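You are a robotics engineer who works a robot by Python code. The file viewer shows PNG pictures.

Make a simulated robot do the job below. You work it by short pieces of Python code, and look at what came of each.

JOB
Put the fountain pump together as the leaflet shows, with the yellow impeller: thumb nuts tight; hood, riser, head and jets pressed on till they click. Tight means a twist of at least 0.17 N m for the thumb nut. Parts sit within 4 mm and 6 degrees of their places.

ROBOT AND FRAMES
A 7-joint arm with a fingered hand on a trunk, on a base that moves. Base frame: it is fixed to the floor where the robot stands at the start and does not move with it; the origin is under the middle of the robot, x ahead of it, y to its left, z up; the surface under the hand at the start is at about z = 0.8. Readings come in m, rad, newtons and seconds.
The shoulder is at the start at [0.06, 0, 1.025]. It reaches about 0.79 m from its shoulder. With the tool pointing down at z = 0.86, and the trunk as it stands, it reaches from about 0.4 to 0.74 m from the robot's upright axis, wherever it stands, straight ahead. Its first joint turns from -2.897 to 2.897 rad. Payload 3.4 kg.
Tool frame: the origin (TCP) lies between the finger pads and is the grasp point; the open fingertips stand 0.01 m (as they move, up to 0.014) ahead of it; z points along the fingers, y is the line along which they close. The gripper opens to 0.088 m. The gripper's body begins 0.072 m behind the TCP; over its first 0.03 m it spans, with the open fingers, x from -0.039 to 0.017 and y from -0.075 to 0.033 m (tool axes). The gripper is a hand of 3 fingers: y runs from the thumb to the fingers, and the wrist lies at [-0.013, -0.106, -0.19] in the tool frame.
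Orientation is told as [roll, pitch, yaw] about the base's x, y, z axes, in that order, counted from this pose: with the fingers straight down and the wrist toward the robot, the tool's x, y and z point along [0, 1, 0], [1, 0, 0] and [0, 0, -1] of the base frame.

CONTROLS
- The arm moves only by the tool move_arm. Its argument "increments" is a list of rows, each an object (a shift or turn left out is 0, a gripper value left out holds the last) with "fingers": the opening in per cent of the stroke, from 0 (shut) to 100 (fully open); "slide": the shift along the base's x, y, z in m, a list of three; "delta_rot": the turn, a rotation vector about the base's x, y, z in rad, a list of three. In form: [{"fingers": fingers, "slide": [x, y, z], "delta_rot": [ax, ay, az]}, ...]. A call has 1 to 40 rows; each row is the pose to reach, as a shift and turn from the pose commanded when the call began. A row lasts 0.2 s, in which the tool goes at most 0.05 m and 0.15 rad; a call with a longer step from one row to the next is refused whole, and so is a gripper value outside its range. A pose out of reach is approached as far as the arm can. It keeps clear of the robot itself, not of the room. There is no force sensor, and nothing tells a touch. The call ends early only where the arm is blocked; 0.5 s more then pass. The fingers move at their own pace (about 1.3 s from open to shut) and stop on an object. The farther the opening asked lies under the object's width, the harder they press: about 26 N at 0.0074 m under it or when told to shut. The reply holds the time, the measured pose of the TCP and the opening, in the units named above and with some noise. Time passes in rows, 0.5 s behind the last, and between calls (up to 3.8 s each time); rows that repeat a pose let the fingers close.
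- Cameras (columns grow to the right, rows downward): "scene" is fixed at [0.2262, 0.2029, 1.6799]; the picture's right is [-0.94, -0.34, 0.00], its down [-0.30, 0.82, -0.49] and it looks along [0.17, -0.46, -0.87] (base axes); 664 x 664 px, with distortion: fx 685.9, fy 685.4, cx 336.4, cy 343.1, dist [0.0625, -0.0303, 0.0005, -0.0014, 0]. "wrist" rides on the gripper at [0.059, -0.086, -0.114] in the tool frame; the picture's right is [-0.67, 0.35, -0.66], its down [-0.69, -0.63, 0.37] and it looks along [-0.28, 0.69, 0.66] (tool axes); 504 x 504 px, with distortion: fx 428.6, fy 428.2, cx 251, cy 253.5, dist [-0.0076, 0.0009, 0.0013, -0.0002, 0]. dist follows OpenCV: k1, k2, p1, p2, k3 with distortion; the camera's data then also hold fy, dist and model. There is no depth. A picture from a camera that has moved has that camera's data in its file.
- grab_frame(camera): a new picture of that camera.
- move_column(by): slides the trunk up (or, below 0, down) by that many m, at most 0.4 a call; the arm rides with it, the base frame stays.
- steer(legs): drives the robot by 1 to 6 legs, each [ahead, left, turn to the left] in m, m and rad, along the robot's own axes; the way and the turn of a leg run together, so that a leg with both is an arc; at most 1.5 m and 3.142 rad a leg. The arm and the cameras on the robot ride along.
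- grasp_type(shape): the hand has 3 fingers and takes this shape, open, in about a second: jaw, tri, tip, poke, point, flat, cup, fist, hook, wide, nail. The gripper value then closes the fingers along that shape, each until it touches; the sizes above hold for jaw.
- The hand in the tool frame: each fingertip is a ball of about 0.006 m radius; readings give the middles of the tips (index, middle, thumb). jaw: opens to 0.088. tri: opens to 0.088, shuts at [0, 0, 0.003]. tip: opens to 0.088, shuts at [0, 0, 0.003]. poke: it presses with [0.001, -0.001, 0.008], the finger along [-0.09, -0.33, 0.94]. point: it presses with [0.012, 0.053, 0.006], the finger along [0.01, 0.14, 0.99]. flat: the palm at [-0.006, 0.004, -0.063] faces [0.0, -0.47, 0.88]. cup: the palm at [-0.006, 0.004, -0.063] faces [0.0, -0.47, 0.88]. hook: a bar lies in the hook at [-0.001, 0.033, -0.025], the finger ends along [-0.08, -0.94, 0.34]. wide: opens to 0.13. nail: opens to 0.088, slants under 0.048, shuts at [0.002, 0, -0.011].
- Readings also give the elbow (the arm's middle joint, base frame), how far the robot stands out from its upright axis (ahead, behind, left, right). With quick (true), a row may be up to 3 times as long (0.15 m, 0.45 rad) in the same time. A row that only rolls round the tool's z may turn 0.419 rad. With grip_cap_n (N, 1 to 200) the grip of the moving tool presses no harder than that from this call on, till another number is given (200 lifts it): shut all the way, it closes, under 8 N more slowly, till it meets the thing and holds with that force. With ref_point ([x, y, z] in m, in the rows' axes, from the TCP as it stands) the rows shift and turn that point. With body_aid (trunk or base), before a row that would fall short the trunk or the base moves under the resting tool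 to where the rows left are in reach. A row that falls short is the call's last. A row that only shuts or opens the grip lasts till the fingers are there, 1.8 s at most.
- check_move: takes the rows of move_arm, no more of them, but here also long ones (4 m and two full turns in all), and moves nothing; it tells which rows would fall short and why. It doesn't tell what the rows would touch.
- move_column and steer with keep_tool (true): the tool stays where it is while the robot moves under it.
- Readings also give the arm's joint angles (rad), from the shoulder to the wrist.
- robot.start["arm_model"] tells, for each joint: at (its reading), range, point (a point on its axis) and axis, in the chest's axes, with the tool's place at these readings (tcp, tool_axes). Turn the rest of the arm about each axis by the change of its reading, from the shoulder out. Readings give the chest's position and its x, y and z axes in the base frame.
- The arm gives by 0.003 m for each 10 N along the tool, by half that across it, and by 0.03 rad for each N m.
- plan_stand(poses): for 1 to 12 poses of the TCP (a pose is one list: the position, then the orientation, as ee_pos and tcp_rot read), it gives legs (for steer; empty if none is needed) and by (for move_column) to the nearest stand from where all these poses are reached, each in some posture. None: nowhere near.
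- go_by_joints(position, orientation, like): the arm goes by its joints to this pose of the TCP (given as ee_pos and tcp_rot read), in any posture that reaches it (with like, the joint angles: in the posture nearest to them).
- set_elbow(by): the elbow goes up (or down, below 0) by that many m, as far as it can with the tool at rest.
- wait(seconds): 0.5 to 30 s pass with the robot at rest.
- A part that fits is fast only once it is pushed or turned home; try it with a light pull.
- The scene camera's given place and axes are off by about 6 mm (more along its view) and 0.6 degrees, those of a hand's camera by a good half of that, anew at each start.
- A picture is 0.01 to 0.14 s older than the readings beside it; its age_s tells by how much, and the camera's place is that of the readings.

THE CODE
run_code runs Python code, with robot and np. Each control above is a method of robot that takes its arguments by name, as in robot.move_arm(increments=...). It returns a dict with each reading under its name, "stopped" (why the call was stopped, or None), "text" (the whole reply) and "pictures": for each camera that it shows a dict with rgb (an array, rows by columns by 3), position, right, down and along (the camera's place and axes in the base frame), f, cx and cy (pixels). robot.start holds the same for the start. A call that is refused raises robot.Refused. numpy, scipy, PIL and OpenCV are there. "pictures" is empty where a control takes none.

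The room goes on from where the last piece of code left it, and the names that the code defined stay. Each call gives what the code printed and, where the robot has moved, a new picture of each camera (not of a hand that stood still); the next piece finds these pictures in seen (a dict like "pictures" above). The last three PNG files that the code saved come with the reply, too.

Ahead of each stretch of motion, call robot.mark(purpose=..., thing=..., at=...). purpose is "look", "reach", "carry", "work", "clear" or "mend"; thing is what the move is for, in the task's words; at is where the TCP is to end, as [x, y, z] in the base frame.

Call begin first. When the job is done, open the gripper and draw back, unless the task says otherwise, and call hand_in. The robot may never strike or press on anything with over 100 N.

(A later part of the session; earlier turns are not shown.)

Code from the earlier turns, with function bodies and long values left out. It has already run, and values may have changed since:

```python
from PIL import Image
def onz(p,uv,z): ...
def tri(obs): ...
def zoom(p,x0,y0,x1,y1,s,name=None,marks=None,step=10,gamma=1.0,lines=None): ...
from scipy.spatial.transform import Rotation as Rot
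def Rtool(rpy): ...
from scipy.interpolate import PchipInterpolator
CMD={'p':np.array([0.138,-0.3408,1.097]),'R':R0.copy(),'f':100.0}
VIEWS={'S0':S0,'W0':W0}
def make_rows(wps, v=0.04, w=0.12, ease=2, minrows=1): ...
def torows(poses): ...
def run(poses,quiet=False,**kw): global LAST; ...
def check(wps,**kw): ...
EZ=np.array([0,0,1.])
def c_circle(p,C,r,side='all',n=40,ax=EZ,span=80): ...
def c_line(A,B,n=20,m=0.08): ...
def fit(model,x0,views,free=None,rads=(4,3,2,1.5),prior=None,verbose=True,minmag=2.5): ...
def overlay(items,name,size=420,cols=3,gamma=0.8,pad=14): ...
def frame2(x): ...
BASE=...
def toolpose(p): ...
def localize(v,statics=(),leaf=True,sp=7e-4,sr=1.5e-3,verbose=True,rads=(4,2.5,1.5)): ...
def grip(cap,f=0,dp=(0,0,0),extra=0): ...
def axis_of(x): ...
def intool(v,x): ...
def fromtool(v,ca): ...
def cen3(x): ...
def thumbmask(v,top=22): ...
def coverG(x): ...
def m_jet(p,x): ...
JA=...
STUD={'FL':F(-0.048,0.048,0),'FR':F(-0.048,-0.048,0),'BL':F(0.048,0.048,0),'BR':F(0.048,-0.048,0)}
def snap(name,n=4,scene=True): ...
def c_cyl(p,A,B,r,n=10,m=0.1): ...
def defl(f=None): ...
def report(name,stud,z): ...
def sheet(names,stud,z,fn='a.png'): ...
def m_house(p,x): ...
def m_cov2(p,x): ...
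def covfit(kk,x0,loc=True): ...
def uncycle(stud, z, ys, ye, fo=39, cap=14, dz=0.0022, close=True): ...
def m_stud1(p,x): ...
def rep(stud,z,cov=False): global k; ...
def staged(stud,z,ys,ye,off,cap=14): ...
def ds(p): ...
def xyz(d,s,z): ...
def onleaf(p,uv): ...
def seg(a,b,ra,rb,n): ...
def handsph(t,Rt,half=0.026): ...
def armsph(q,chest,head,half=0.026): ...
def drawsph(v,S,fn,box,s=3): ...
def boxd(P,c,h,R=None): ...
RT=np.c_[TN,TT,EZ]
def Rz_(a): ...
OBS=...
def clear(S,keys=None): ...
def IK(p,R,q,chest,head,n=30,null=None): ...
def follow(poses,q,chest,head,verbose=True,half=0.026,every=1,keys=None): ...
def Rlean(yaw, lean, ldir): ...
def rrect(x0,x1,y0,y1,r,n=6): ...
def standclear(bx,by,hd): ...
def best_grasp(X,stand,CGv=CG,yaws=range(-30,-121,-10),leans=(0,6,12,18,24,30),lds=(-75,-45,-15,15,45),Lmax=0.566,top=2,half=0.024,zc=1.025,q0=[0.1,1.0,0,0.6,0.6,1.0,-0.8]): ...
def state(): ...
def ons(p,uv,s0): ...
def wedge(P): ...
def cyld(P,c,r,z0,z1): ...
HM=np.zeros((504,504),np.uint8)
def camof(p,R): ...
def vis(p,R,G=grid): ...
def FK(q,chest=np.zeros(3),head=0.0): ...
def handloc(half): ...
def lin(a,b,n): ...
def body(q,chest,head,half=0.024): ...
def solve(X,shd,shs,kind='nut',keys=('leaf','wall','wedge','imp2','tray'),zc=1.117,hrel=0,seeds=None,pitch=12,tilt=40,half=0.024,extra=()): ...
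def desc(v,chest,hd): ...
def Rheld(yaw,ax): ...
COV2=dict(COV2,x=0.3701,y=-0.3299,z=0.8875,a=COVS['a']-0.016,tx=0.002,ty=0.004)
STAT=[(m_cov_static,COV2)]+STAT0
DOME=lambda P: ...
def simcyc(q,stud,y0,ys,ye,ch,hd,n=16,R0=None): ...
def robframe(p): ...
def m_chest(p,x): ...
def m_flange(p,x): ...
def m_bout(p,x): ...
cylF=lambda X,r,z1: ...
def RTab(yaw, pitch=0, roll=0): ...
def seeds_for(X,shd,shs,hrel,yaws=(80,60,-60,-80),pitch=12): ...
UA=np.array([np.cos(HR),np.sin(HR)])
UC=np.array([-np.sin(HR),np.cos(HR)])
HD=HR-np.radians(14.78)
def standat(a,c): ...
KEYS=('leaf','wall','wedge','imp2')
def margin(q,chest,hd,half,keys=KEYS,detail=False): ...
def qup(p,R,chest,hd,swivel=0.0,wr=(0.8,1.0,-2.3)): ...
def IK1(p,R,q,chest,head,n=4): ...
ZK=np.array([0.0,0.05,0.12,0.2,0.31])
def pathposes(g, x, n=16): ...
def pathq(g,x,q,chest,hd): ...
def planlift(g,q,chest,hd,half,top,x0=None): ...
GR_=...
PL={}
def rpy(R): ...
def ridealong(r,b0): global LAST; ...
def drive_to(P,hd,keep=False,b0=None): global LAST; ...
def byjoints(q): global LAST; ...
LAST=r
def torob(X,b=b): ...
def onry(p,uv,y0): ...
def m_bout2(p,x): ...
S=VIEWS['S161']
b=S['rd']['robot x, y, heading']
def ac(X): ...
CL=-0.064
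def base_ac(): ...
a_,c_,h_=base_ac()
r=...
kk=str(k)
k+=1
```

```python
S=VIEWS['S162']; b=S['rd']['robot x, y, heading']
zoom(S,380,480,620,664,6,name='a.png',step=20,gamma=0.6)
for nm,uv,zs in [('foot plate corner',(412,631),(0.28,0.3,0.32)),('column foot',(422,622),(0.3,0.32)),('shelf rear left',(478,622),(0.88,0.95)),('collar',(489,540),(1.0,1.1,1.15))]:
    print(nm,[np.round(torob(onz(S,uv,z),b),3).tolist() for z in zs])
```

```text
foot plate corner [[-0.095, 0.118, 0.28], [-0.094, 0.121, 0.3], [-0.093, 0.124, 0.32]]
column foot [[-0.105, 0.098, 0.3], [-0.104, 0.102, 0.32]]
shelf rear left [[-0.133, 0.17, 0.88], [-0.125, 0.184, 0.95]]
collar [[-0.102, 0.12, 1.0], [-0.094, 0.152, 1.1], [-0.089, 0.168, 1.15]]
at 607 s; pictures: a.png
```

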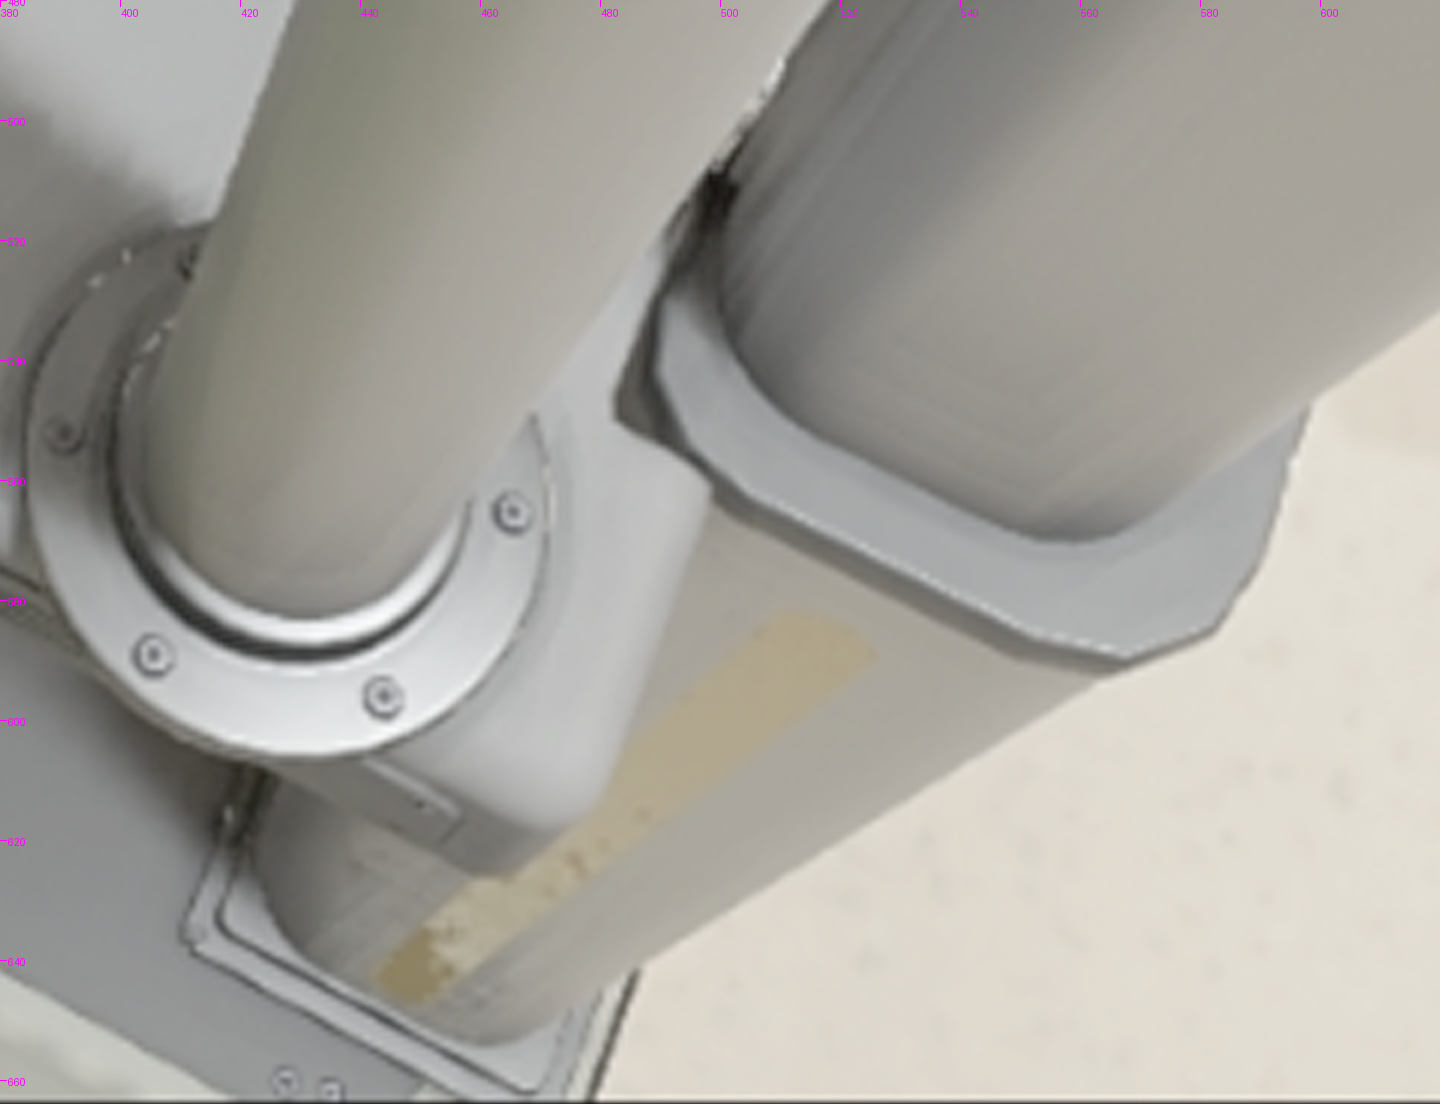

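```python
r=drive_to(standat(0.066,CL),HD)
kk=str(k); k+=1; snap(kk,n=6); localize('W'+kk,[],sp=2e-3,sr=4e-3)
print(margin(*state(),0.023,detail=True)); print(LAST['text']); print(ds(CMD['p']))
Image.fromarray((255*(VIEWS['W'+kk]['rgb']/255.)**0.6).astype(np.uint8)).resize((1260,1260),Image.BICUBIC).save('a.png')
```

```text
base [0.3093, -0.1425, -0.119] a 0.0625 c -0.0683 hrel 7.96 dt 4.2 stopped stopped in leg 1: the robot was blocked (the scanner: something stands in the base's way); the commanded pose is now the measured one stands out [0.455, 0.251, 0.279, 0.306]
W163 leaf 0 edges 0 med None corr [0. 0. 0. 0. 0. 0.] sd [2. 2. 2.] tool [ 0.7002 -0.3562  1.1216] tool-cmd mm [ 3.   4.2 -0.3] deg [-0.1   0.24  0.42]
{'leaf': (0.0717, 53), 'wall': (0.034, 33), 'wedge': (0.1337, 53), 'imp2': (0.2588, 53)}
t: 611.3
ee_pos: [0.7006, -0.3557, 1.1213]
tcp_rot: [-0.062, 0.14, 1.235]
gripper_width: 0.034
shape: jaw
fingertips: [[0.0051, 0.0235, 0.0038], [-0.0103, 0.023, 0.0028], [-0.0002, -0.024, 0.0026]]
joint angles: [0.232, 0.307, -0.496, 1.504, 0.611, 1.587, -2.155]
elbow: [0.4675, -0.1998, 1.3554]
trunk travel left (down, up): [-0.588, 0.002]
robot x, y, heading: [0.3093, -0.1425, -0.119]
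stands out: [0.455, 0.251, 0.279, 0.306]
chest position: [0.3113, -0.1414, 1.1148]
chest axes: [[0.9934, -0.1143, 0.0003], [0.1143, 0.9934, -0.0002], [-0.0003, 0.0002, 1.0]]
stopped in leg 1: the robot was blocked (the scanner: something stands in the base's way); the commanded pose is now the measured one
[ 0.5021 -0.1707  1.1219]
at 611 s; pictures: scene, wrist, a.png
```

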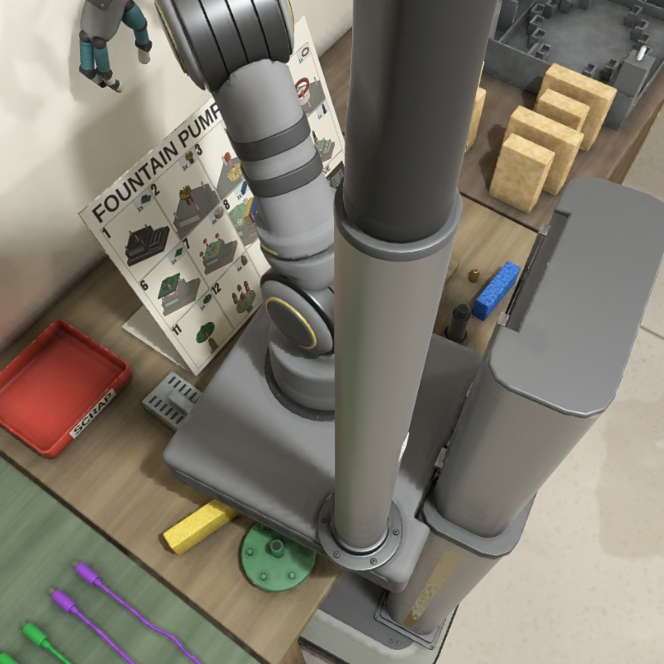

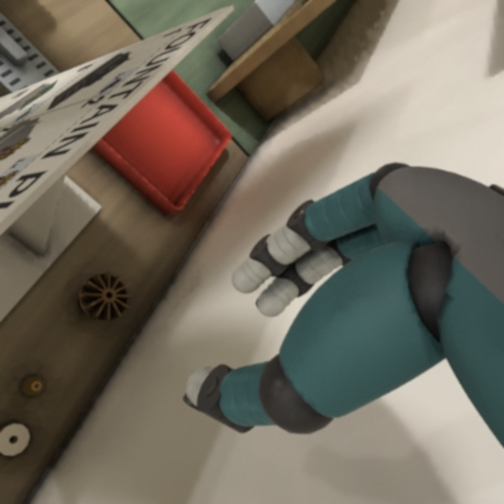

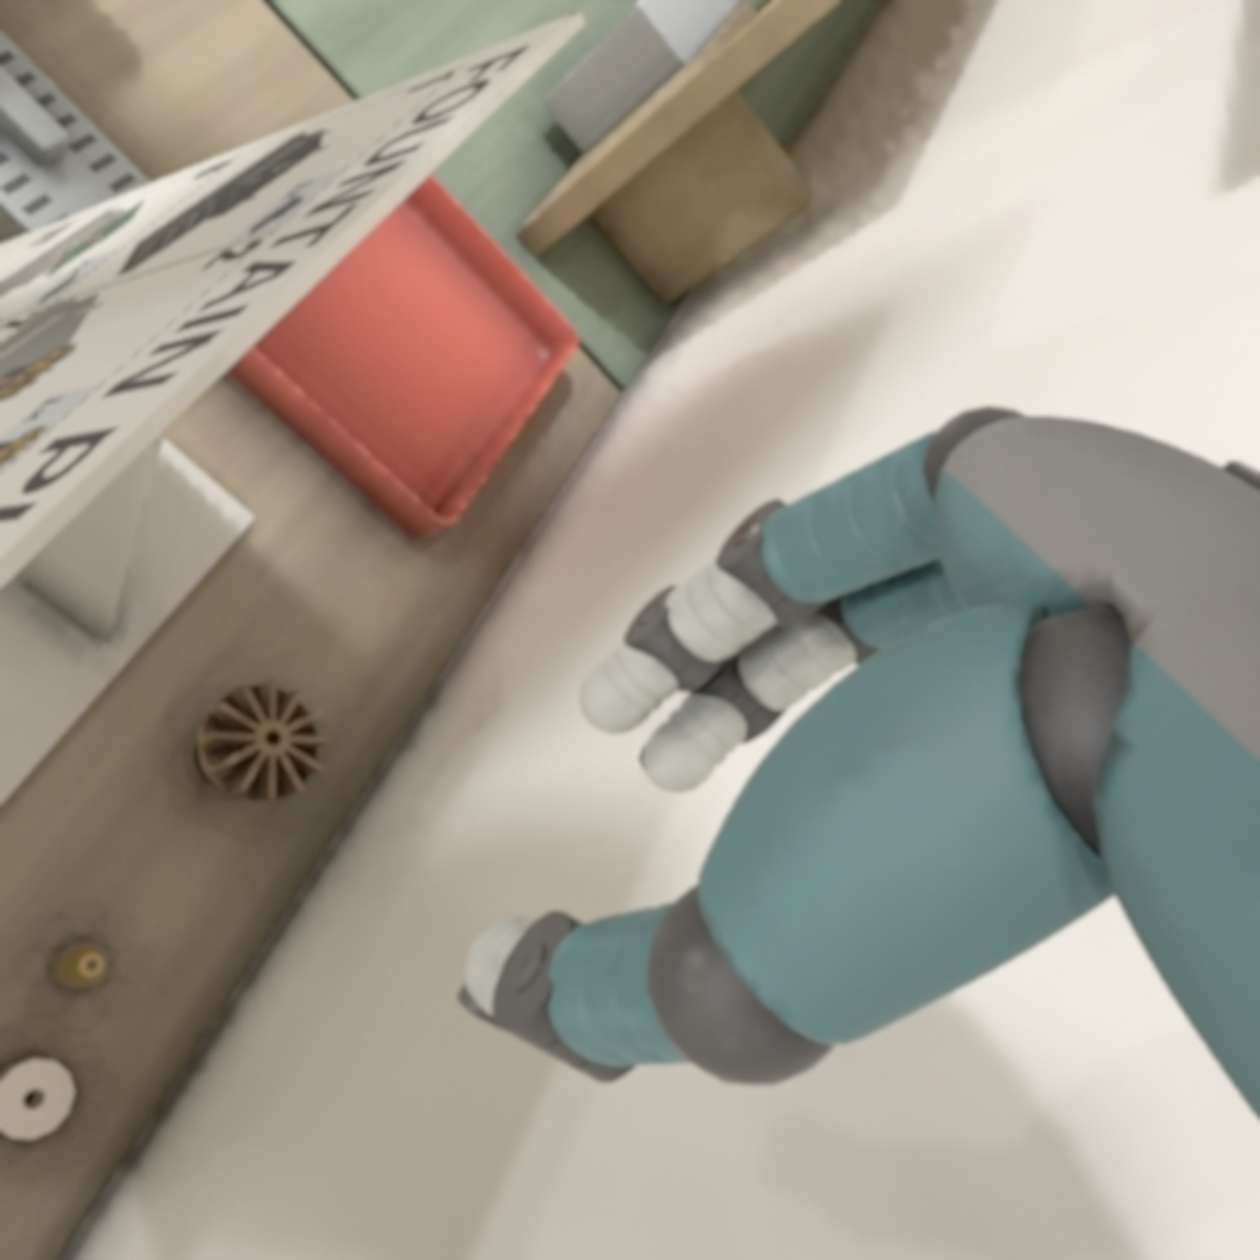

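```python
p=VIEWS['W163']; t,Rt=toolpose(p); CMD['p']=0.5*t+0.5*np.array(LAST['ee_pos']); CMD['R']=Rtool(LAST['tcp_rot'])
p['mask']=HM
for nm,uv,z in [('JE',(36.6,386),0.822),('nutD',(13.4,439.4),0.814),('imp',(109,295),0.851),('foot corner',(101,207.5),0.803),('wall',(30,500),0.8),('wall',(249,156),0.8),('rib foot',(45,256),0.803),('leaf top corner',(233,7),1.087),('leaf top back edge',(0,235),1.086),('leaf top front edge',(0,225),1.087)]:
    print(nm,np.round(ds(onz(p,uv,z)),4))
XE,_=tri([(p,np.array([36.6,386])),(VIEWS['W141'],np.array([273.3,154.0]))]); XD,_2=tri([(p,np.array([13.4,439.4])),(VIEWS['W141'],np.array([283.2,138.3]))]); print(ds(XE),_,ds(XD),_2)
```

```text
JE [ 0.5235 -0.1748  0.822 ]
nutD [ 0.5366 -0.217   0.814 ]
imp [ 0.5204 -0.0812  0.851 ]
foot corner [0.4661 0.01   0.803 ]
wall [ 0.5828 -0.2489  0.8   ]
wall [0.5761 0.2446 0.8   ]
rib foot [ 0.4572 -0.0716  0.803 ]
leaf top corner [0.4252 0.0101 1.087 ]
leaf top back edge [ 0.427  -0.1787  1.086 ]
leaf top front edge [ 0.4248 -0.1763  1.087 ]
[ 0.5226 -0.1749  0.8226] [array([-0.8 , -0.44]), array([-0.33, -0.86])] [ 0.5357 -0.217   0.8144] [array([-0.81, -0.4 ]), array([-0.27, -0.76])]
at 611 s; pictures: none, as the robot has not moved
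```

```python
JE=xyz(0.523,-0.175,0.822); NUTD=xyz(0.536,-0.217,0.814); GR_['E'][:2]=(0.523,-0.175); GR_['D'][:2]=(0.536,-0.217)
def simrows(rows,q,ch,hd,half,keys=KEYS,sub=2):
    out=[]; ms=[]; prev=None
    for ps in rows:
        q=IK1(ps[0],ps[1],q,ch,hd); out.append(q); ms.append(round(float(margin(q,ch,hd,half,keys).min())*1000))
    return out,ms
def downrows(nm,h0,h1,n,f,g=None,x=None):
    g=GR_[nm] if g is None else g; x=PL[nm][0] if x is None else x
    K=np.vstack([np.zeros(5),x.reshape(4,5)]); fi=PchipInterpolator(ZK,K); wt=np.ones(n); wt[0]=0.5; wt[-1]=0.4; wt[-2]=0.75; s=np.cumsum(wt)/wt.sum(); out=[]
    for h in h0+(h1-h0)*s:
        o=fi(h); out.append((xyz(g[0]+o[0]*0.01,g[1]+o[1]*0.03,g[2]+h),RTab(g[3]+o[2]*10,g[4]+o[3]*10,g[5]+o[4]*10),f))
    return out
q,ch,hd=state()
rows=downrows('E',0.31,0.0,18,28); qs,ms=simrows(rows,q,ch,hd,0.018); print(ms,np.round(qs[-1],2)); print(margin(qs[-1],ch,hd,0.018,detail=True))
print(np.round(ds(rows[0][0])-ds(CMD['p']),4),np.degrees(Rot.from_matrix(rows[0][1]@CMD['R'].T).magnitude()))
r=robot.check_move(increments=torows(rows)); print(r['text'])
```

```text
[27, 23, 20, 17, 16, 15, 14, 14, 14, 14, 14, 14, 14, 14, 14, 13, 11, 8] [ 0.38  0.92 -0.3   1.64  0.89  0.97 -2.66]
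{'leaf': (0.0102, 23), 'wall': (0.0122, 33), 'wedge': (0.0081, 73), 'imp2': (0.0217, 48)}
[ 0.007  -0.0077 -0.0078] 1.6284606162213378
every row is in reach
fingertips at the last pose, as now bent (base frame): [[0.717, -0.346, 0.805], [0.731, -0.351, 0.807], [0.708, -0.393, 0.816]]
at 611 s; pictures: scene, wrist
```

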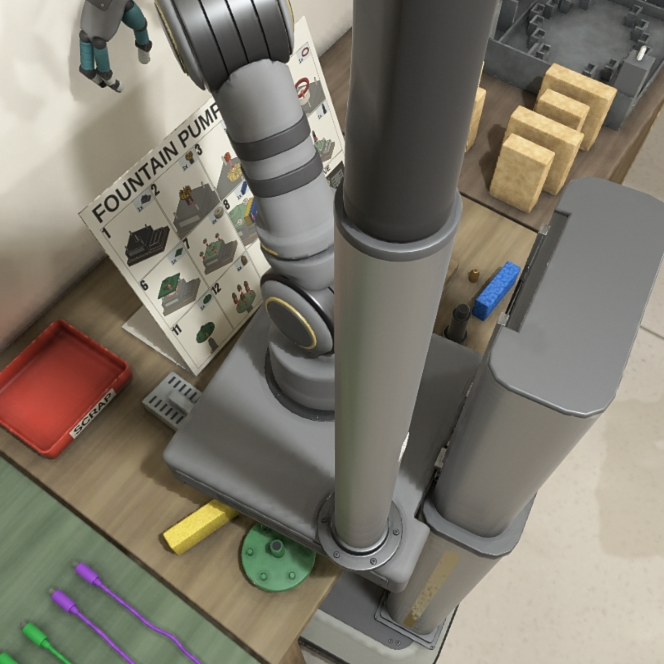

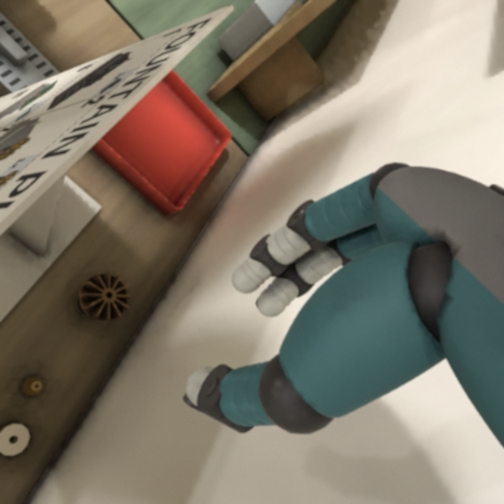

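```python
rows=downrows('E',0.31,0.03,16,29)
rows=[(a,b,40+(29-40)*min(1,(i+1)/8)) for i,(a,b,c) in enumerate(rows)]
run(rows)
kk=str(k); k+=1; snap(kk,n=8); thumbmask('W'+kk,22)
print(margin(*state(),0.018,detail=True))
hj=fit(m_jet,dict(JA,x=JE[0],y=JE[1],z=0.822),['W'+kk],free=['x','y'],rads=(8,5,3,2),minmag=1.0); print(ds(cen3(hj)),intool('W'+kk,hj))
overlay([('W'+kk,m_jet,hj)],'a.png',size=700,pad=50,gamma=0.5)
```

```text
t 615.1 ee [0.7168, -0.3696, 0.8438] rot [-7.6 13.6 78.3] w 0.0258 cmd [ 0.7178 -0.3693  0.843 ] stopped None q [0.346, 0.803, -0.305, 1.703, 0.812, 0.951, -2.695]
{'leaf': (0.0221, 25), 'wall': (0.0138, 33), 'wedge': (0.0179, 73), 'imp2': (0.0243, 57)}
{'x': (0.7152, 0.0), 'y': (-0.3698, 0.0)} n 60 med 0.13
[ 0.5219 -0.1752  0.822 ] (array([0.0043, 0.0048, 0.0201]), array([-0.1284, -0.2364, -0.9631]))
at 615 s; pictures: scene, wrist, a.png
```

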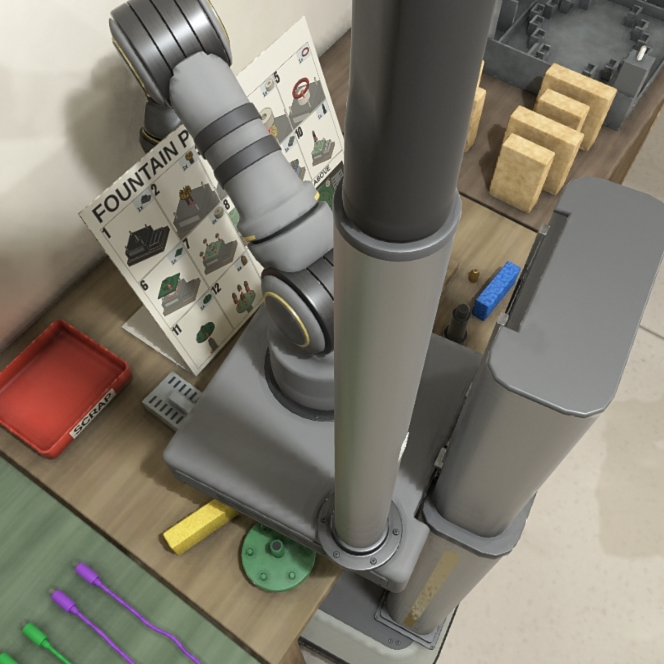

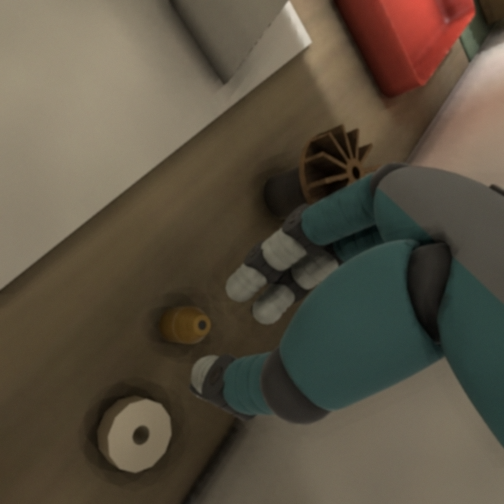

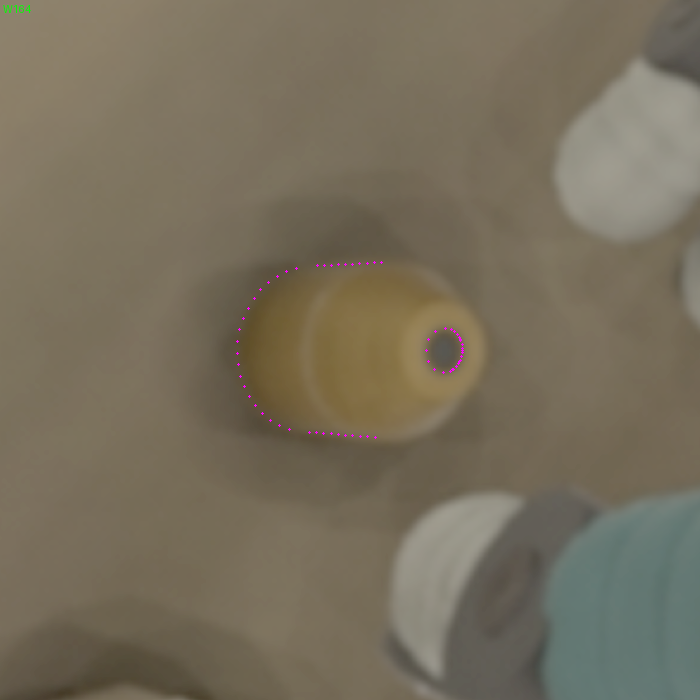

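```python
CJ=np.array([-0.0015,-0.0008,0.003])
def final_pose(X,R,v,zg=0.8105,C=CJ):
    t,Rt=toolpose(VIEWS[v]); e=t-CMD['p']; P=np.array([X[0],X[1],zg]); return P-R@C-e*0.7
RE=RTab(*GR_['E'][3:]); pe=final_pose(cen3(hj),RE,'W'+kk); print(ds(pe))
wps=[(pe,RE,29)]; rows=make_rows(wps,0.009,0.04,1,1); qs,ms=simrows(rows,*state(),0.018); print(ms)
run(rows)
kk=str(k); k+=1; snap(kk,n=8); thumbmask('W'+kk,22)
print(margin(*state(),0.018,detail=True))
hj=fit(m_jet,hj,['W'+kk],free=['x','y'],rads=(5,3,2),minmag=1.0); print(ds(cen3(hj)),'grip point in tool',intool('W'+kk,dict(hj,z=0.8105)))
overlay([('W'+kk,m_jet,hj)],'a.png',size=700,pad=50,gamma=0.5)
```

```text
[ 0.5207 -0.1733  0.8131]
[14, 13, 10, 7, 6]
t 616.5 ee [0.715, -0.3671, 0.816] rot [-4.9 10.  73.2] w 0.0258 cmd [ 0.7146 -0.3676  0.8131] stopped None q [0.394, 0.906, -0.276, 1.646, 0.869, 0.965, -2.649]
{'leaf': (0.0096, 23), 'wall': (0.0133, 33), 'wedge': (0.007, 73), 'imp2': (0.0216, 48)}
{'x': (0.716, 0.0), 'y': (-0.3696, 0.0)} n 54 med 0.33
[ 0.5226 -0.1748  0.822 ] grip point in tool (array([-0.0016, -0.0005,  0.0048]), array([-0.0831, -0.1739, -0.9812]))
at 616 s; pictures: scene, wrist, a.png
```

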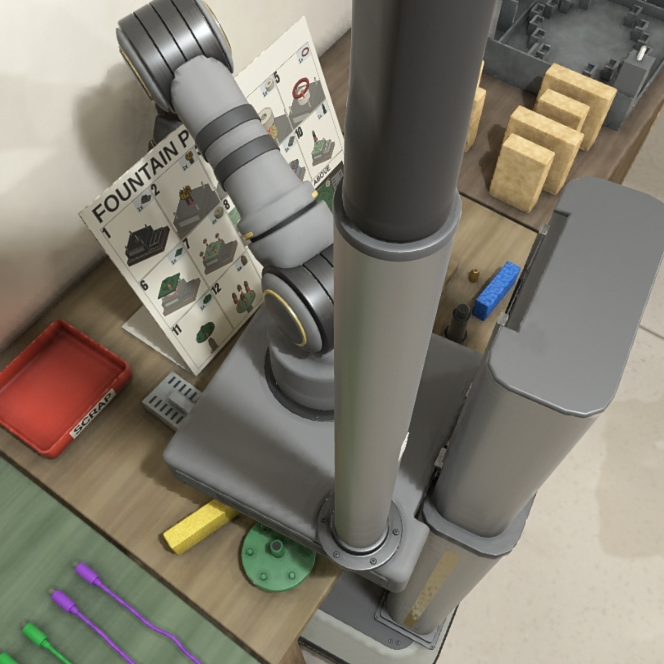

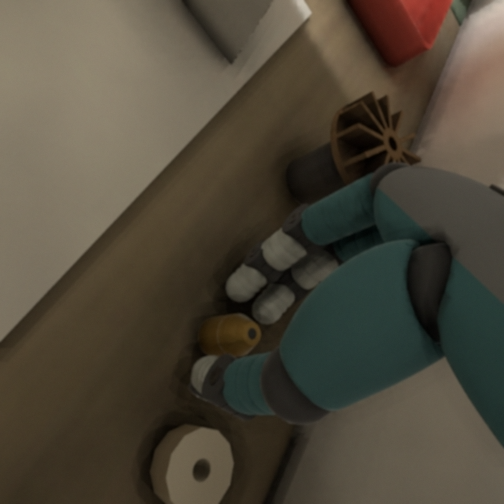

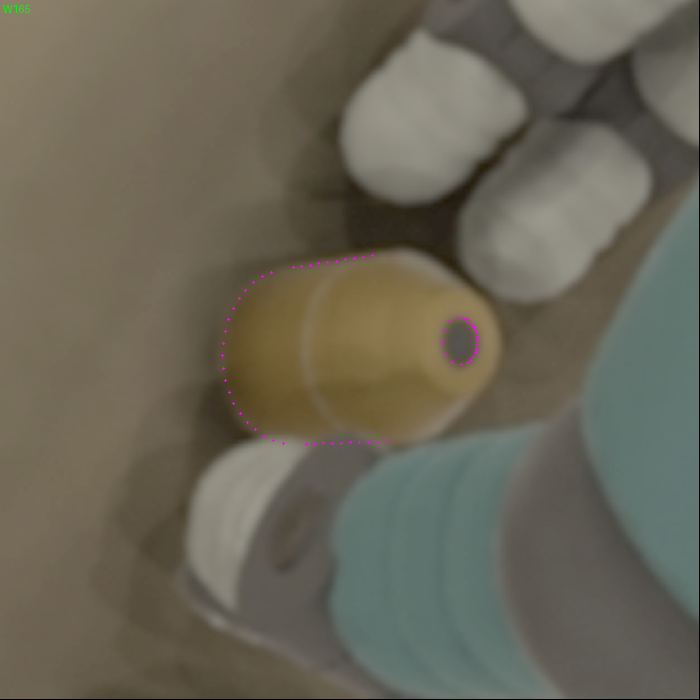

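```python
grip(8,dp=(0,0,-0.0018),extra=1)
kk=str(k); k+=1; snap(kk,n=8); thumbmask('W'+kk,22)
def m_jet2(p,x):
    c=cen3(x); a=axis_of(x)
    return [c_circle(p,c,0.0018,ax=a,n=12),c_circle(p,c,x.get('r2',0.004),ax=a,n=16),c_circle(p,c-a*x.get('hc',0.009),0.0074,'near',ax=a,n=16,span=70),c_circle(p,c-a*0.022,0.0074,'near',ax=a,n=20,span=75),c_cyl(p,c-a*0.022,c-a*0.0095,0.0074,n=10)]
y=fit(m_jet2,dict(x=hj['x'],y=hj['y'],z=0.822,r2=0.004,hc=0.009),['W165'],free=['x','y','r2','hc'],rads=(3,2,1.5),minmag=0.8); JD2=dict(r2=y['r2'],hc=y['hc'])
h=fit(m_jet2,dict(y,tx=0,ty=0),['W'+kk],free=['x','y','z','tx','ty'],rads=(6,4,3,2),minmag=0.8,prior={'z':(0.822,0.0004),'tx':(0,0.05),'ty':(0,0.05)}); CA=intool('W'+kk,h); print(CA)
overlay([('W165',m_jet2,y),('W'+kk,m_jet2,h)],'a.png',size=700,pad=30,gamma=0.5)
```

```text
t 618.1 ee [0.7122, -0.3678, 0.8129] rot [-4.9  9.9 73.2] w 0.0051 cmd [ 0.7146 -0.3676  0.8113] stopped None q [0.398, 0.909, -0.274, 1.648, 0.871, 0.962, -2.656]
tips [[0.0051, 0.0056, 0.0047], [-0.0093, 0.0106, 0.0033], [0.0009, -0.0097, 0.0034]]
{'x': (0.7159, 0.0), 'y': (-0.3697, 0.0), 'r2': (0.004, 0.0), 'hc': (0.0108, 0.0001)} n 66 med 0.29
{'x': (0.7176, 0.0003), 'y': (-0.3687, 0.0002), 'z': (0.822, 0.0004), 'tx': (0.053, 0.0188), 'ty': (-0.0051, 0.0136)} n 27 med 0.32
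(array([-0.0056, -0.0002, -0.0095]), array([-0.1362, -0.163 , -0.9772]))
at 618 s; pictures: scene, wrist, a.png
```

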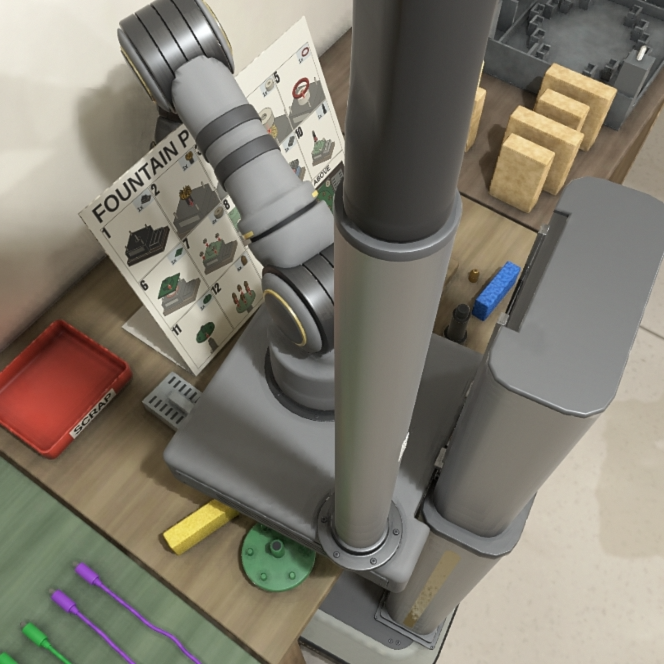

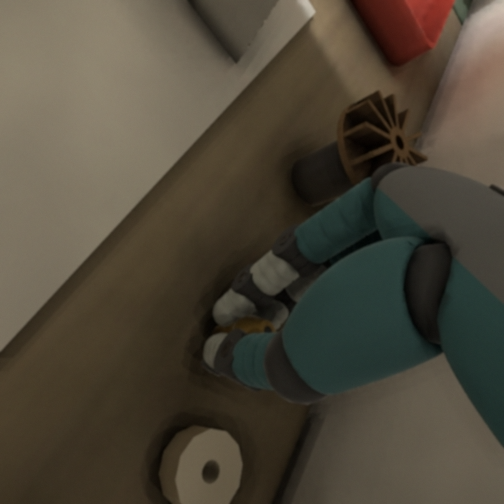

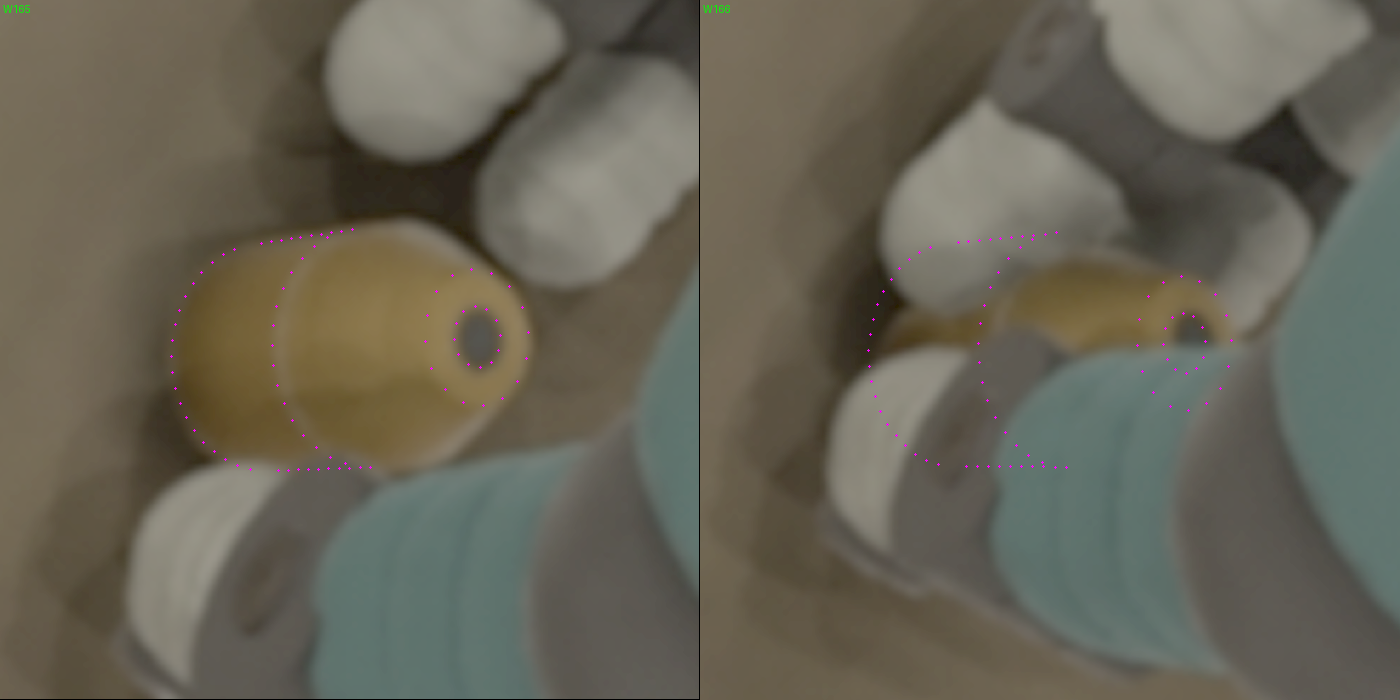

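```python
S=VIEWS['S159']
for uv in [(386,143),(443,169),(492,193),(529,213)]: print(np.round(ds(onz(S,uv,0.8)),3),end=' ')
print([np.round(ds(onz(S,(390,95),z)),3) for z in (0.88,0.9,0.92)])
OBS['foams']=lambda P:boxd(P,xyz(0.21,-0.70,0.86),np.array([0.17,0.14,0.07]),RT)
def shelfd(P):
    b=LAST['robot x, y, heading']; Rb=Rz_(b[2]); zc=LAST['chest position'][2]; return boxd(P,np.array([b[0],b[1],0])+Rb@np.array([0.035,0.047,0])+EZ*(zc-0.193),np.array([0.142,0.148,0.04]),Rb)
K2=('leaf','wall','wedge','imp2','pump','riser','foams')
def uprows(nm,h1,n,f,p0,R0_):
    rows=downrows(nm,0.0,h1,n,f); g=GR_[nm]; dp=p0-xyz(*g[:3])
    return [(a+dp*max(0,1-(i+1)/4),b,c) for i,(a,b,c) in enumerate(rows)]
def liftwps(nm,p0):
    g=GR_[nm]; K=PL[nm][0].reshape(4,5); dp=p0-xyz(*g[:3]); w=[]
    for h,o,a in zip(ZK[1:],K,(0.5,0,0,0)): w.append((xyz(g[0]+o[0]*0.01,g[1]+o[1]*0.03,g[2]+h)+dp*a,RTab(g[3]+o[2]*10,g[4]+o[3]*10,g[5]+o[4]*10),0))
    return w
SPE=xyz(0.215,-0.43,0.8); zgrip=toolpose(VIEWS['W166'])[0][2]; RS=RTab(65,10,-5)
wps=liftwps('E',CMD['p'])+[(xyz(0.44,-0.23,1.155),RTab(78,6,-4),0),(xyz(0.31,-0.34,1.10),RTab(70,8,-5),0),(xyz(0.23,-0.415,0.94),RS,0),(SPE+EZ*(zgrip-0.8+0.008),RS,0)]
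rows=make_rows(wps,0.026,0.12,2,1); qs,ms=simrows(rows,*state(),0.011,K2); print(len(rows),ms,np.round(qs[-1],2),'max q6',max(a[5] for a in qs),'min q7',min(a[6] for a in qs))
print('jet to leaf',min(float(OBS['leaf'](np.array([a[0]-EZ*0.012]))[0]) for a in rows))
r=check(wps,v=0.026)
```

```text
[ 0.351 -0.533  0.8  ] [ 0.237 -0.538  0.8  ] [ 0.142 -0.539  0.8  ] [ 0.071 -0.536  0.8  ] [array([ 0.365, -0.556,  0.88 ]), array([ 0.353, -0.536,  0.9  ]), array([ 0.342, -0.516,  0.92 ])]
38 [9, 14, 16, 15, 14, 14, 13, 14, 15, 16, 19, 22, 27, 42, 62, 61, 58, 54, 51, 50, 55, 64, 75, 86, 95, 102, 106, 109, 111, 111, 110, 102, 95, 92, 92, 79, 72, 68] [ 1.15  1.03 -0.6   1.56  0.86  1.26 -3.16] max q6 1.7113673252493358 min q7 -3.1567006967583757
jet to leaf 0.051599186182772636
every row is in reach
fingertips at the last pose, as now bent (base frame): [[0.351, -0.531, 0.815], [0.366, -0.535, 0.816], [0.346, -0.546, 0.819]]
at 618 s; pictures: scene, wrist
```

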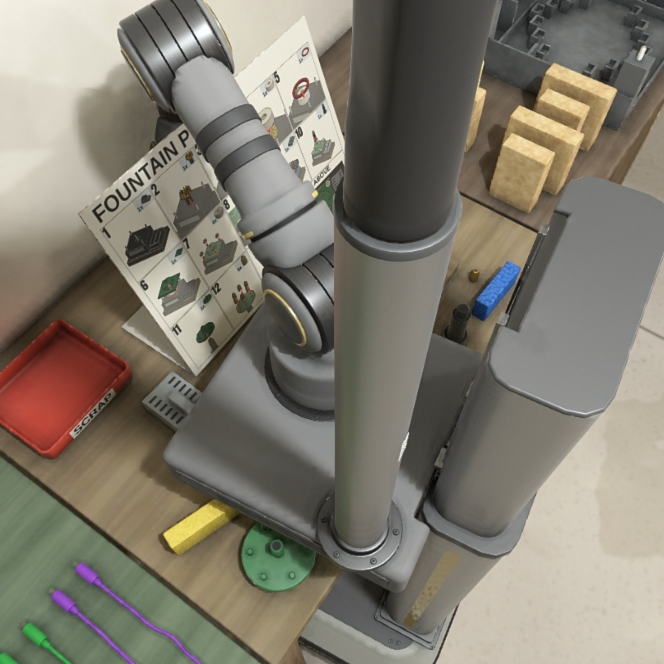

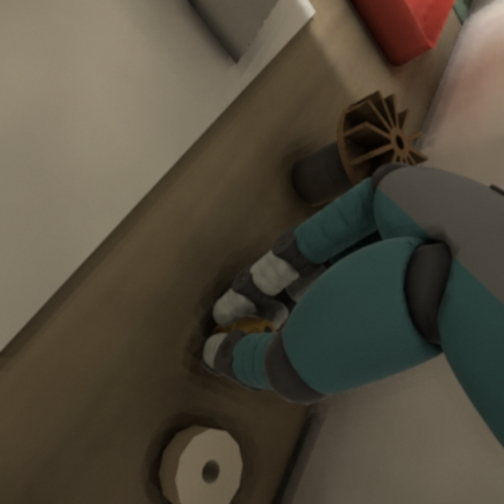

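```python
OBS['foams']=lambda P:boxd(P,xyz(0.21,-0.685,0.852),np.array([0.15,0.15,0.052]),RT)
RS=RTab(25,10,-5)
wps=liftwps('E',CMD['p'])+[(xyz(0.44,-0.23,1.145),RTab(72,6,-4),0),(xyz(0.31,-0.34,1.09),RTab(48,8,-5),0),(xyz(0.23,-0.415,0.94),RTab(29,10,-5),0),(SPE+EZ*(zgrip-0.8+0.008),RS,0)]
rows=make_rows(wps,0.026,0.12,2,1); qs,ms=simrows(rows,*state(),0.011,K2); print(len(rows),ms,np.round(qs[-1],2),'max q6',max(a[5] for a in qs),'min q7',min(a[6] for a in qs))
if min(ms)>5 and min(a[6] for a in qs)>-2.9:
    robot.mark(purpose='carry',thing='jet from behind the leaflet, to the free patch beside the pump',at=[float(a) for a in SPE+EZ*0.013])
    run(rows)
    kk=str(k); k+=1; snap(kk,n=8); thumbmask('W'+kk,22); localize('W'+kk,STAT,sp=1e-3,sr=2e-3)
    x0=dict(fromtool('W'+kk,CA),**JD2)
    overlay([('W'+kk,m_jet2,x0),('S'+kk,m_jet2,x0)],'a.png',size=700,pad=30,gamma=0.6)
```

```text
37 [9, 14, 16, 15, 14, 14, 13, 14, 15, 17, 19, 22, 28, 49, 60, 52, 46, 43, 40, 43, 51, 61, 69, 78, 86, 91, 95, 98, 99, 98, 96, 92, 88, 82, 76, 69, 66] [ 1.15  0.94 -0.63  1.76  1.18  1.1  -2.79] max q6 1.6192794398295047 min q7 -2.794518813434015
t 626.1 ee [0.3517, -0.5386, 0.8194] rot [-5.2  9.7 10.3] w 0.0052 cmd [ 0.3535 -0.5379  0.8202] stopped None q [1.162, 0.948, -0.62, 1.759, 1.182, 1.098, -2.798]
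W167 leaf 5 edges 0 med 0.41 corr [ 0.5 -0.2 -0.2 -0.3 -0.4 -0.3] sd [0.46 0.48 0.65] tool [ 0.3525 -0.5389  0.8192] tool-cmd mm [-1.1 -1.  -0.9] deg [-0.16 -0.3   0.09]
at 626 s; pictures: scene, wrist, a.png
```

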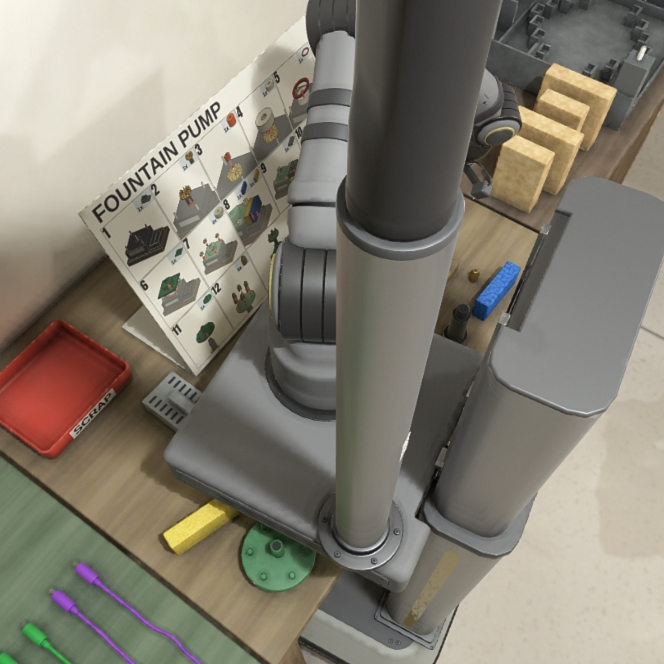

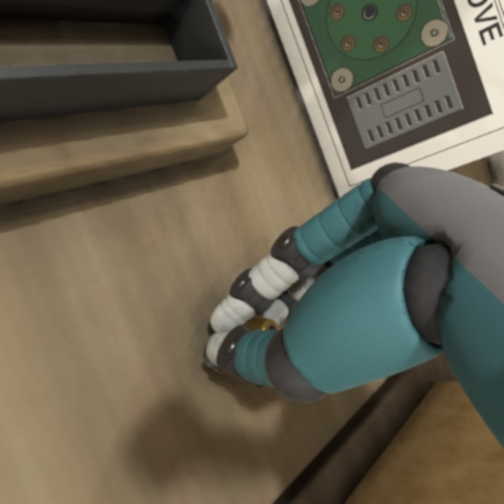

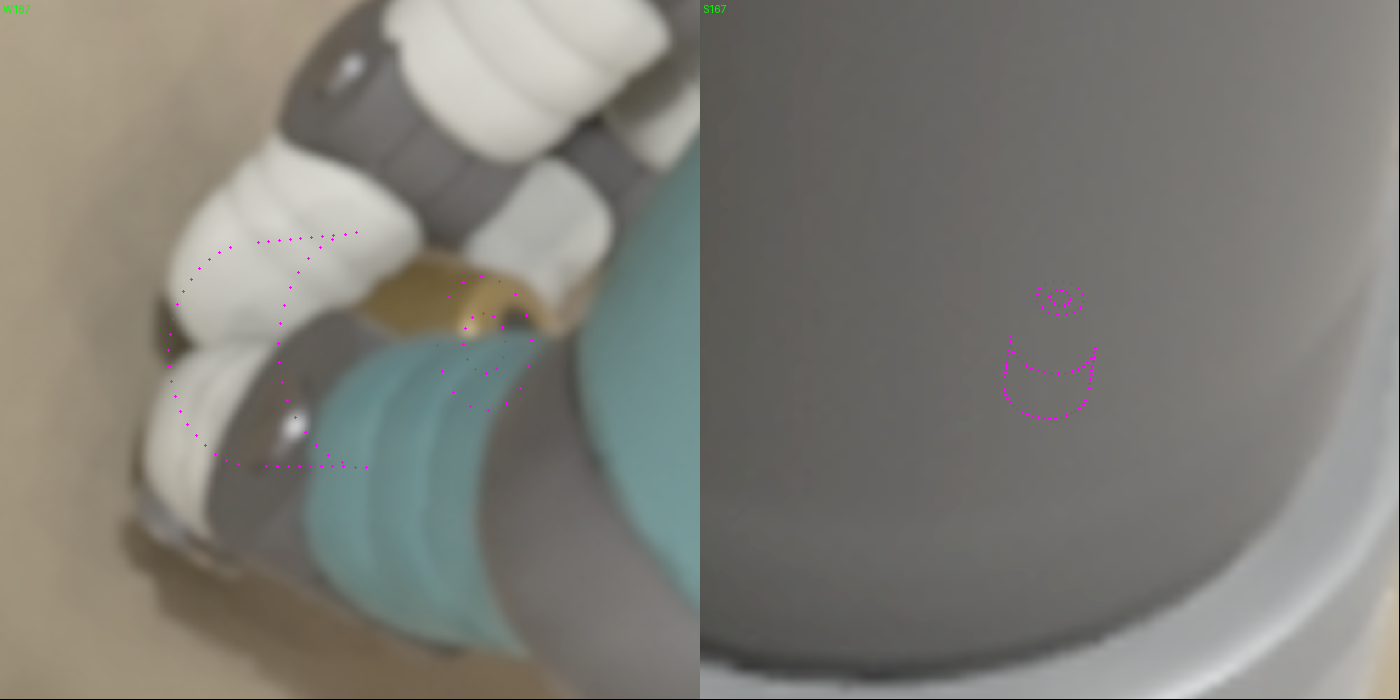

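```python
print(LAST['fingertips'])
p=CMD['p']; R=CMD['R']; dz=toolpose(VIEWS['W167'])[0][2]-zgrip+0.0008
run([(p-EZ*dz*s,R,0) for s in (0.45,0.8,1.0)]+[(p-EZ*dz,R,f) for f in (18,29)])
kk=str(k); k+=1; snap(kk,n=6); thumbmask('W'+kk,22); localize('W'+kk,STAT,sp=1e-3,sr=2e-3)
x0=dict(fromtool('W'+kk,CA),**JD2); x0.update(z=0.822,tx=0,ty=0)
JEs=fit(m_jet2,x0,['W'+kk],free=['x','y'],rads=(10,6,4,3,2),minmag=1.0); print(intool('W'+kk,dict(JEs,z=0.81)))
overlay([('W'+kk,m_jet2,JEs)],'a.png',size=700,pad=30,gamma=0.6)
```

```text
[[0.005, 0.0011, 0.0024], [-0.0093, 0.0106, 0.0033], [0.0001, -0.0093, 0.0025]]
t 628.7 ee [0.3521, -0.5377, 0.8138] rot [-5.2  9.5 10.4] w 0.0272 cmd [ 0.3535 -0.5379  0.8123] stopped None q [1.171, 0.962, -0.611, 1.751, 1.189, 1.094, -2.805]
W168 leaf 4 edges 0 med 0.16 corr [ 0.3 -0.2 -0.3 -0.3 -0.3 -0.1] sd [0.46 0.5  0.72] tool [ 0.3522 -0.5388  0.8146] tool-cmd mm [-1.3 -0.9  2.3] deg [-0.19 -0.52  0.2 ]
{'x': (0.3573, 0.0), 'y': (-0.546, 0.0)} n 60 med 0.31
(array([-0.0076,  0.0044,  0.0046]), array([-0.0907, -0.1655, -0.982 ]))
at 629 s; pictures: scene, wrist, a.png
```

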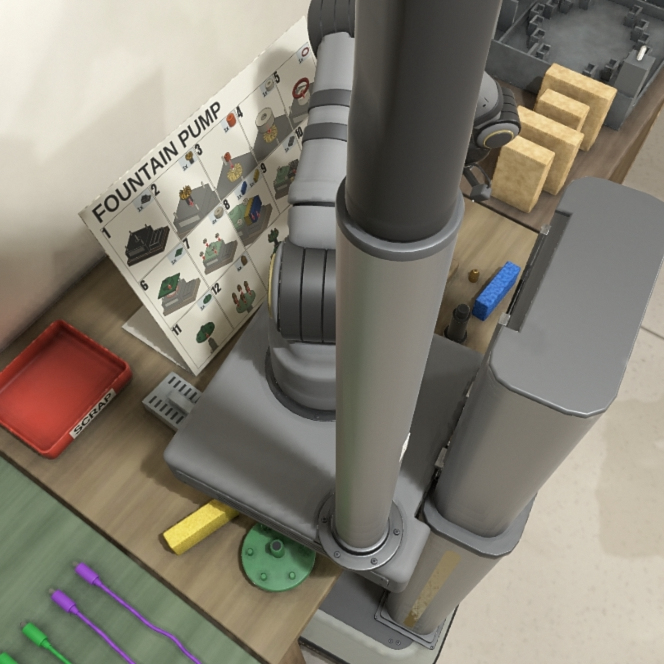

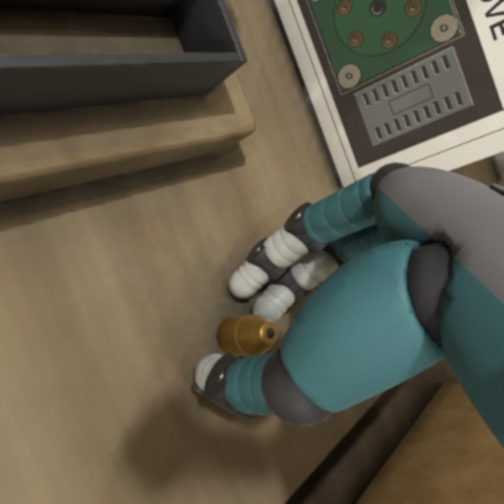

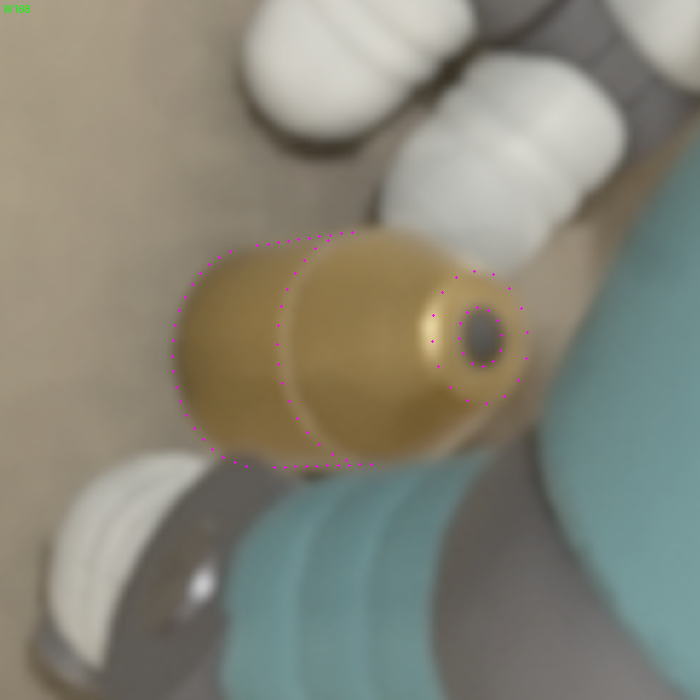

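```python
q,ch,hd=state()
def downwps(nm,hend,f,g=None,x=None):
    g=GR_[nm] if g is None else g; x=PL[nm][0] if x is None else x; K=np.vstack([np.zeros(5),x.reshape(4,5)]); fi=PchipInterpolator(ZK,K); w=[]
    for h in [hh for hh in ZK[::-1] if hh>hend+0.015]+[hend]:
        o=fi(h); w.append((xyz(g[0]+o[0]*0.01,g[1]+o[1]*0.03,g[2]+h),RTab(g[3]+o[2]*10,g[4]+o[3]*10,g[5]+o[4]*10),f))
    return w
def outwps(f): return [(CMD['p']+EZ*0.03+CMD['R'][:,1]*0.002,CMD['R'],f),(xyz(0.24,-0.41,0.96),RTab(32,10,-5),f),(xyz(0.32,-0.35,1.09),RTab(50,8,-5),f),(xyz(0.44,-0.29,1.145),RTab(74,6,-4),f)]
wps=outwps(29)+downwps('F',0.0,29)
rows=make_rows(wps,0.026,0.12,2,1); qs,ms=simrows(rows,q,ch,hd,0.018,K2); print(ms,np.round(qs[-1],2),max(a[5] for a in qs)); print(margin(qs[-1],ch,hd,0.018,detail=True))
qb=qs[-1]; best=[]
for yaw in range(70,116,5):
    for pitch in (12,14,16,18):
        for roll in (-9,-6,-3,0,3,6):
            R=RTab(yaw,pitch,roll); p=xyz(0.504,-0.272,0.8105+(pitch-10)*0.0003)-R@np.array([-0.0005,-0.0008,0.003]); a=IK1(p,R,qb,ch,hd,10); c=margin(a,ch,hd,0.018,detail=True)
            if a[6]>-2.88: best.append((min(c['leaf'][0],c['wall'][0]+0.002,c['wedge'][0]+0.003)-0.0003*pitch,yaw,pitch,roll,c,np.round(a,2)))
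best.sort(key=lambda a:-a[0])
for b_ in best[:5]: print(b_[1:])
```

```text
[65, 70, 76, 81, 85, 88, 90, 91, 90, 87, 83, 77, 69, 60, 51, 40, 37, 41, 47, 55, 53, 27, 22, 19, 17, 16, 15, 15, 13, 14, 15, 15, 13, 9, 6] [ 0.47  1.07 -0.43  1.38  0.79  1.15 -2.65] 1.8274191494728382
{'leaf': (0.007, 22), 'wall': (0.012, 33), 'wedge': (0.0063, 73), 'imp2': (0.1173, 57)}
(95, 18, 0, {'leaf': (0.0129, 23), 'wall': (0.0093, 33), 'wedge': (0.0108, 73), 'imp2': (0.1139, 57)}, array([ 0.41,  1.03, -0.45,  1.43,  0.74,  1.09, -2.69]))
(95, 16, 0, {'leaf': (0.0113, 22), 'wall': (0.0086, 33), 'wedge': (0.0112, 73), 'imp2': (0.1145, 57)}, array([ 0.44,  1.05, -0.44,  1.4 ,  0.75,  1.13, -2.7 ]))
(105, 16, -3, {'leaf': (0.0106, 23), 'wall': (0.0106, 33), 'wedge': (0.0163, 72), 'imp2': (0.1151, 57)}, array([ 0.45,  1.03, -0.42,  1.41,  0.71,  1.13, -2.88]))
(105, 18, -3, {'leaf': (0.0109, 23), 'wall': (0.0126, 33), 'wedge': (0.0148, 72), 'imp2': (0.1145, 57)}, array([ 0.43,  1.01, -0.43,  1.45,  0.71,  1.09, -2.88]))
(95, 14, 0, {'leaf': (0.0095, 22), 'wall': (0.0079, 33), 'wedge': (0.0113, 72), 'imp2': (0.1152, 57)}, array([ 0.46,  1.07, -0.43,  1.37,  0.75,  1.17, -2.7 ]))
at 629 s; pictures: none, as the robot has not moved
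```

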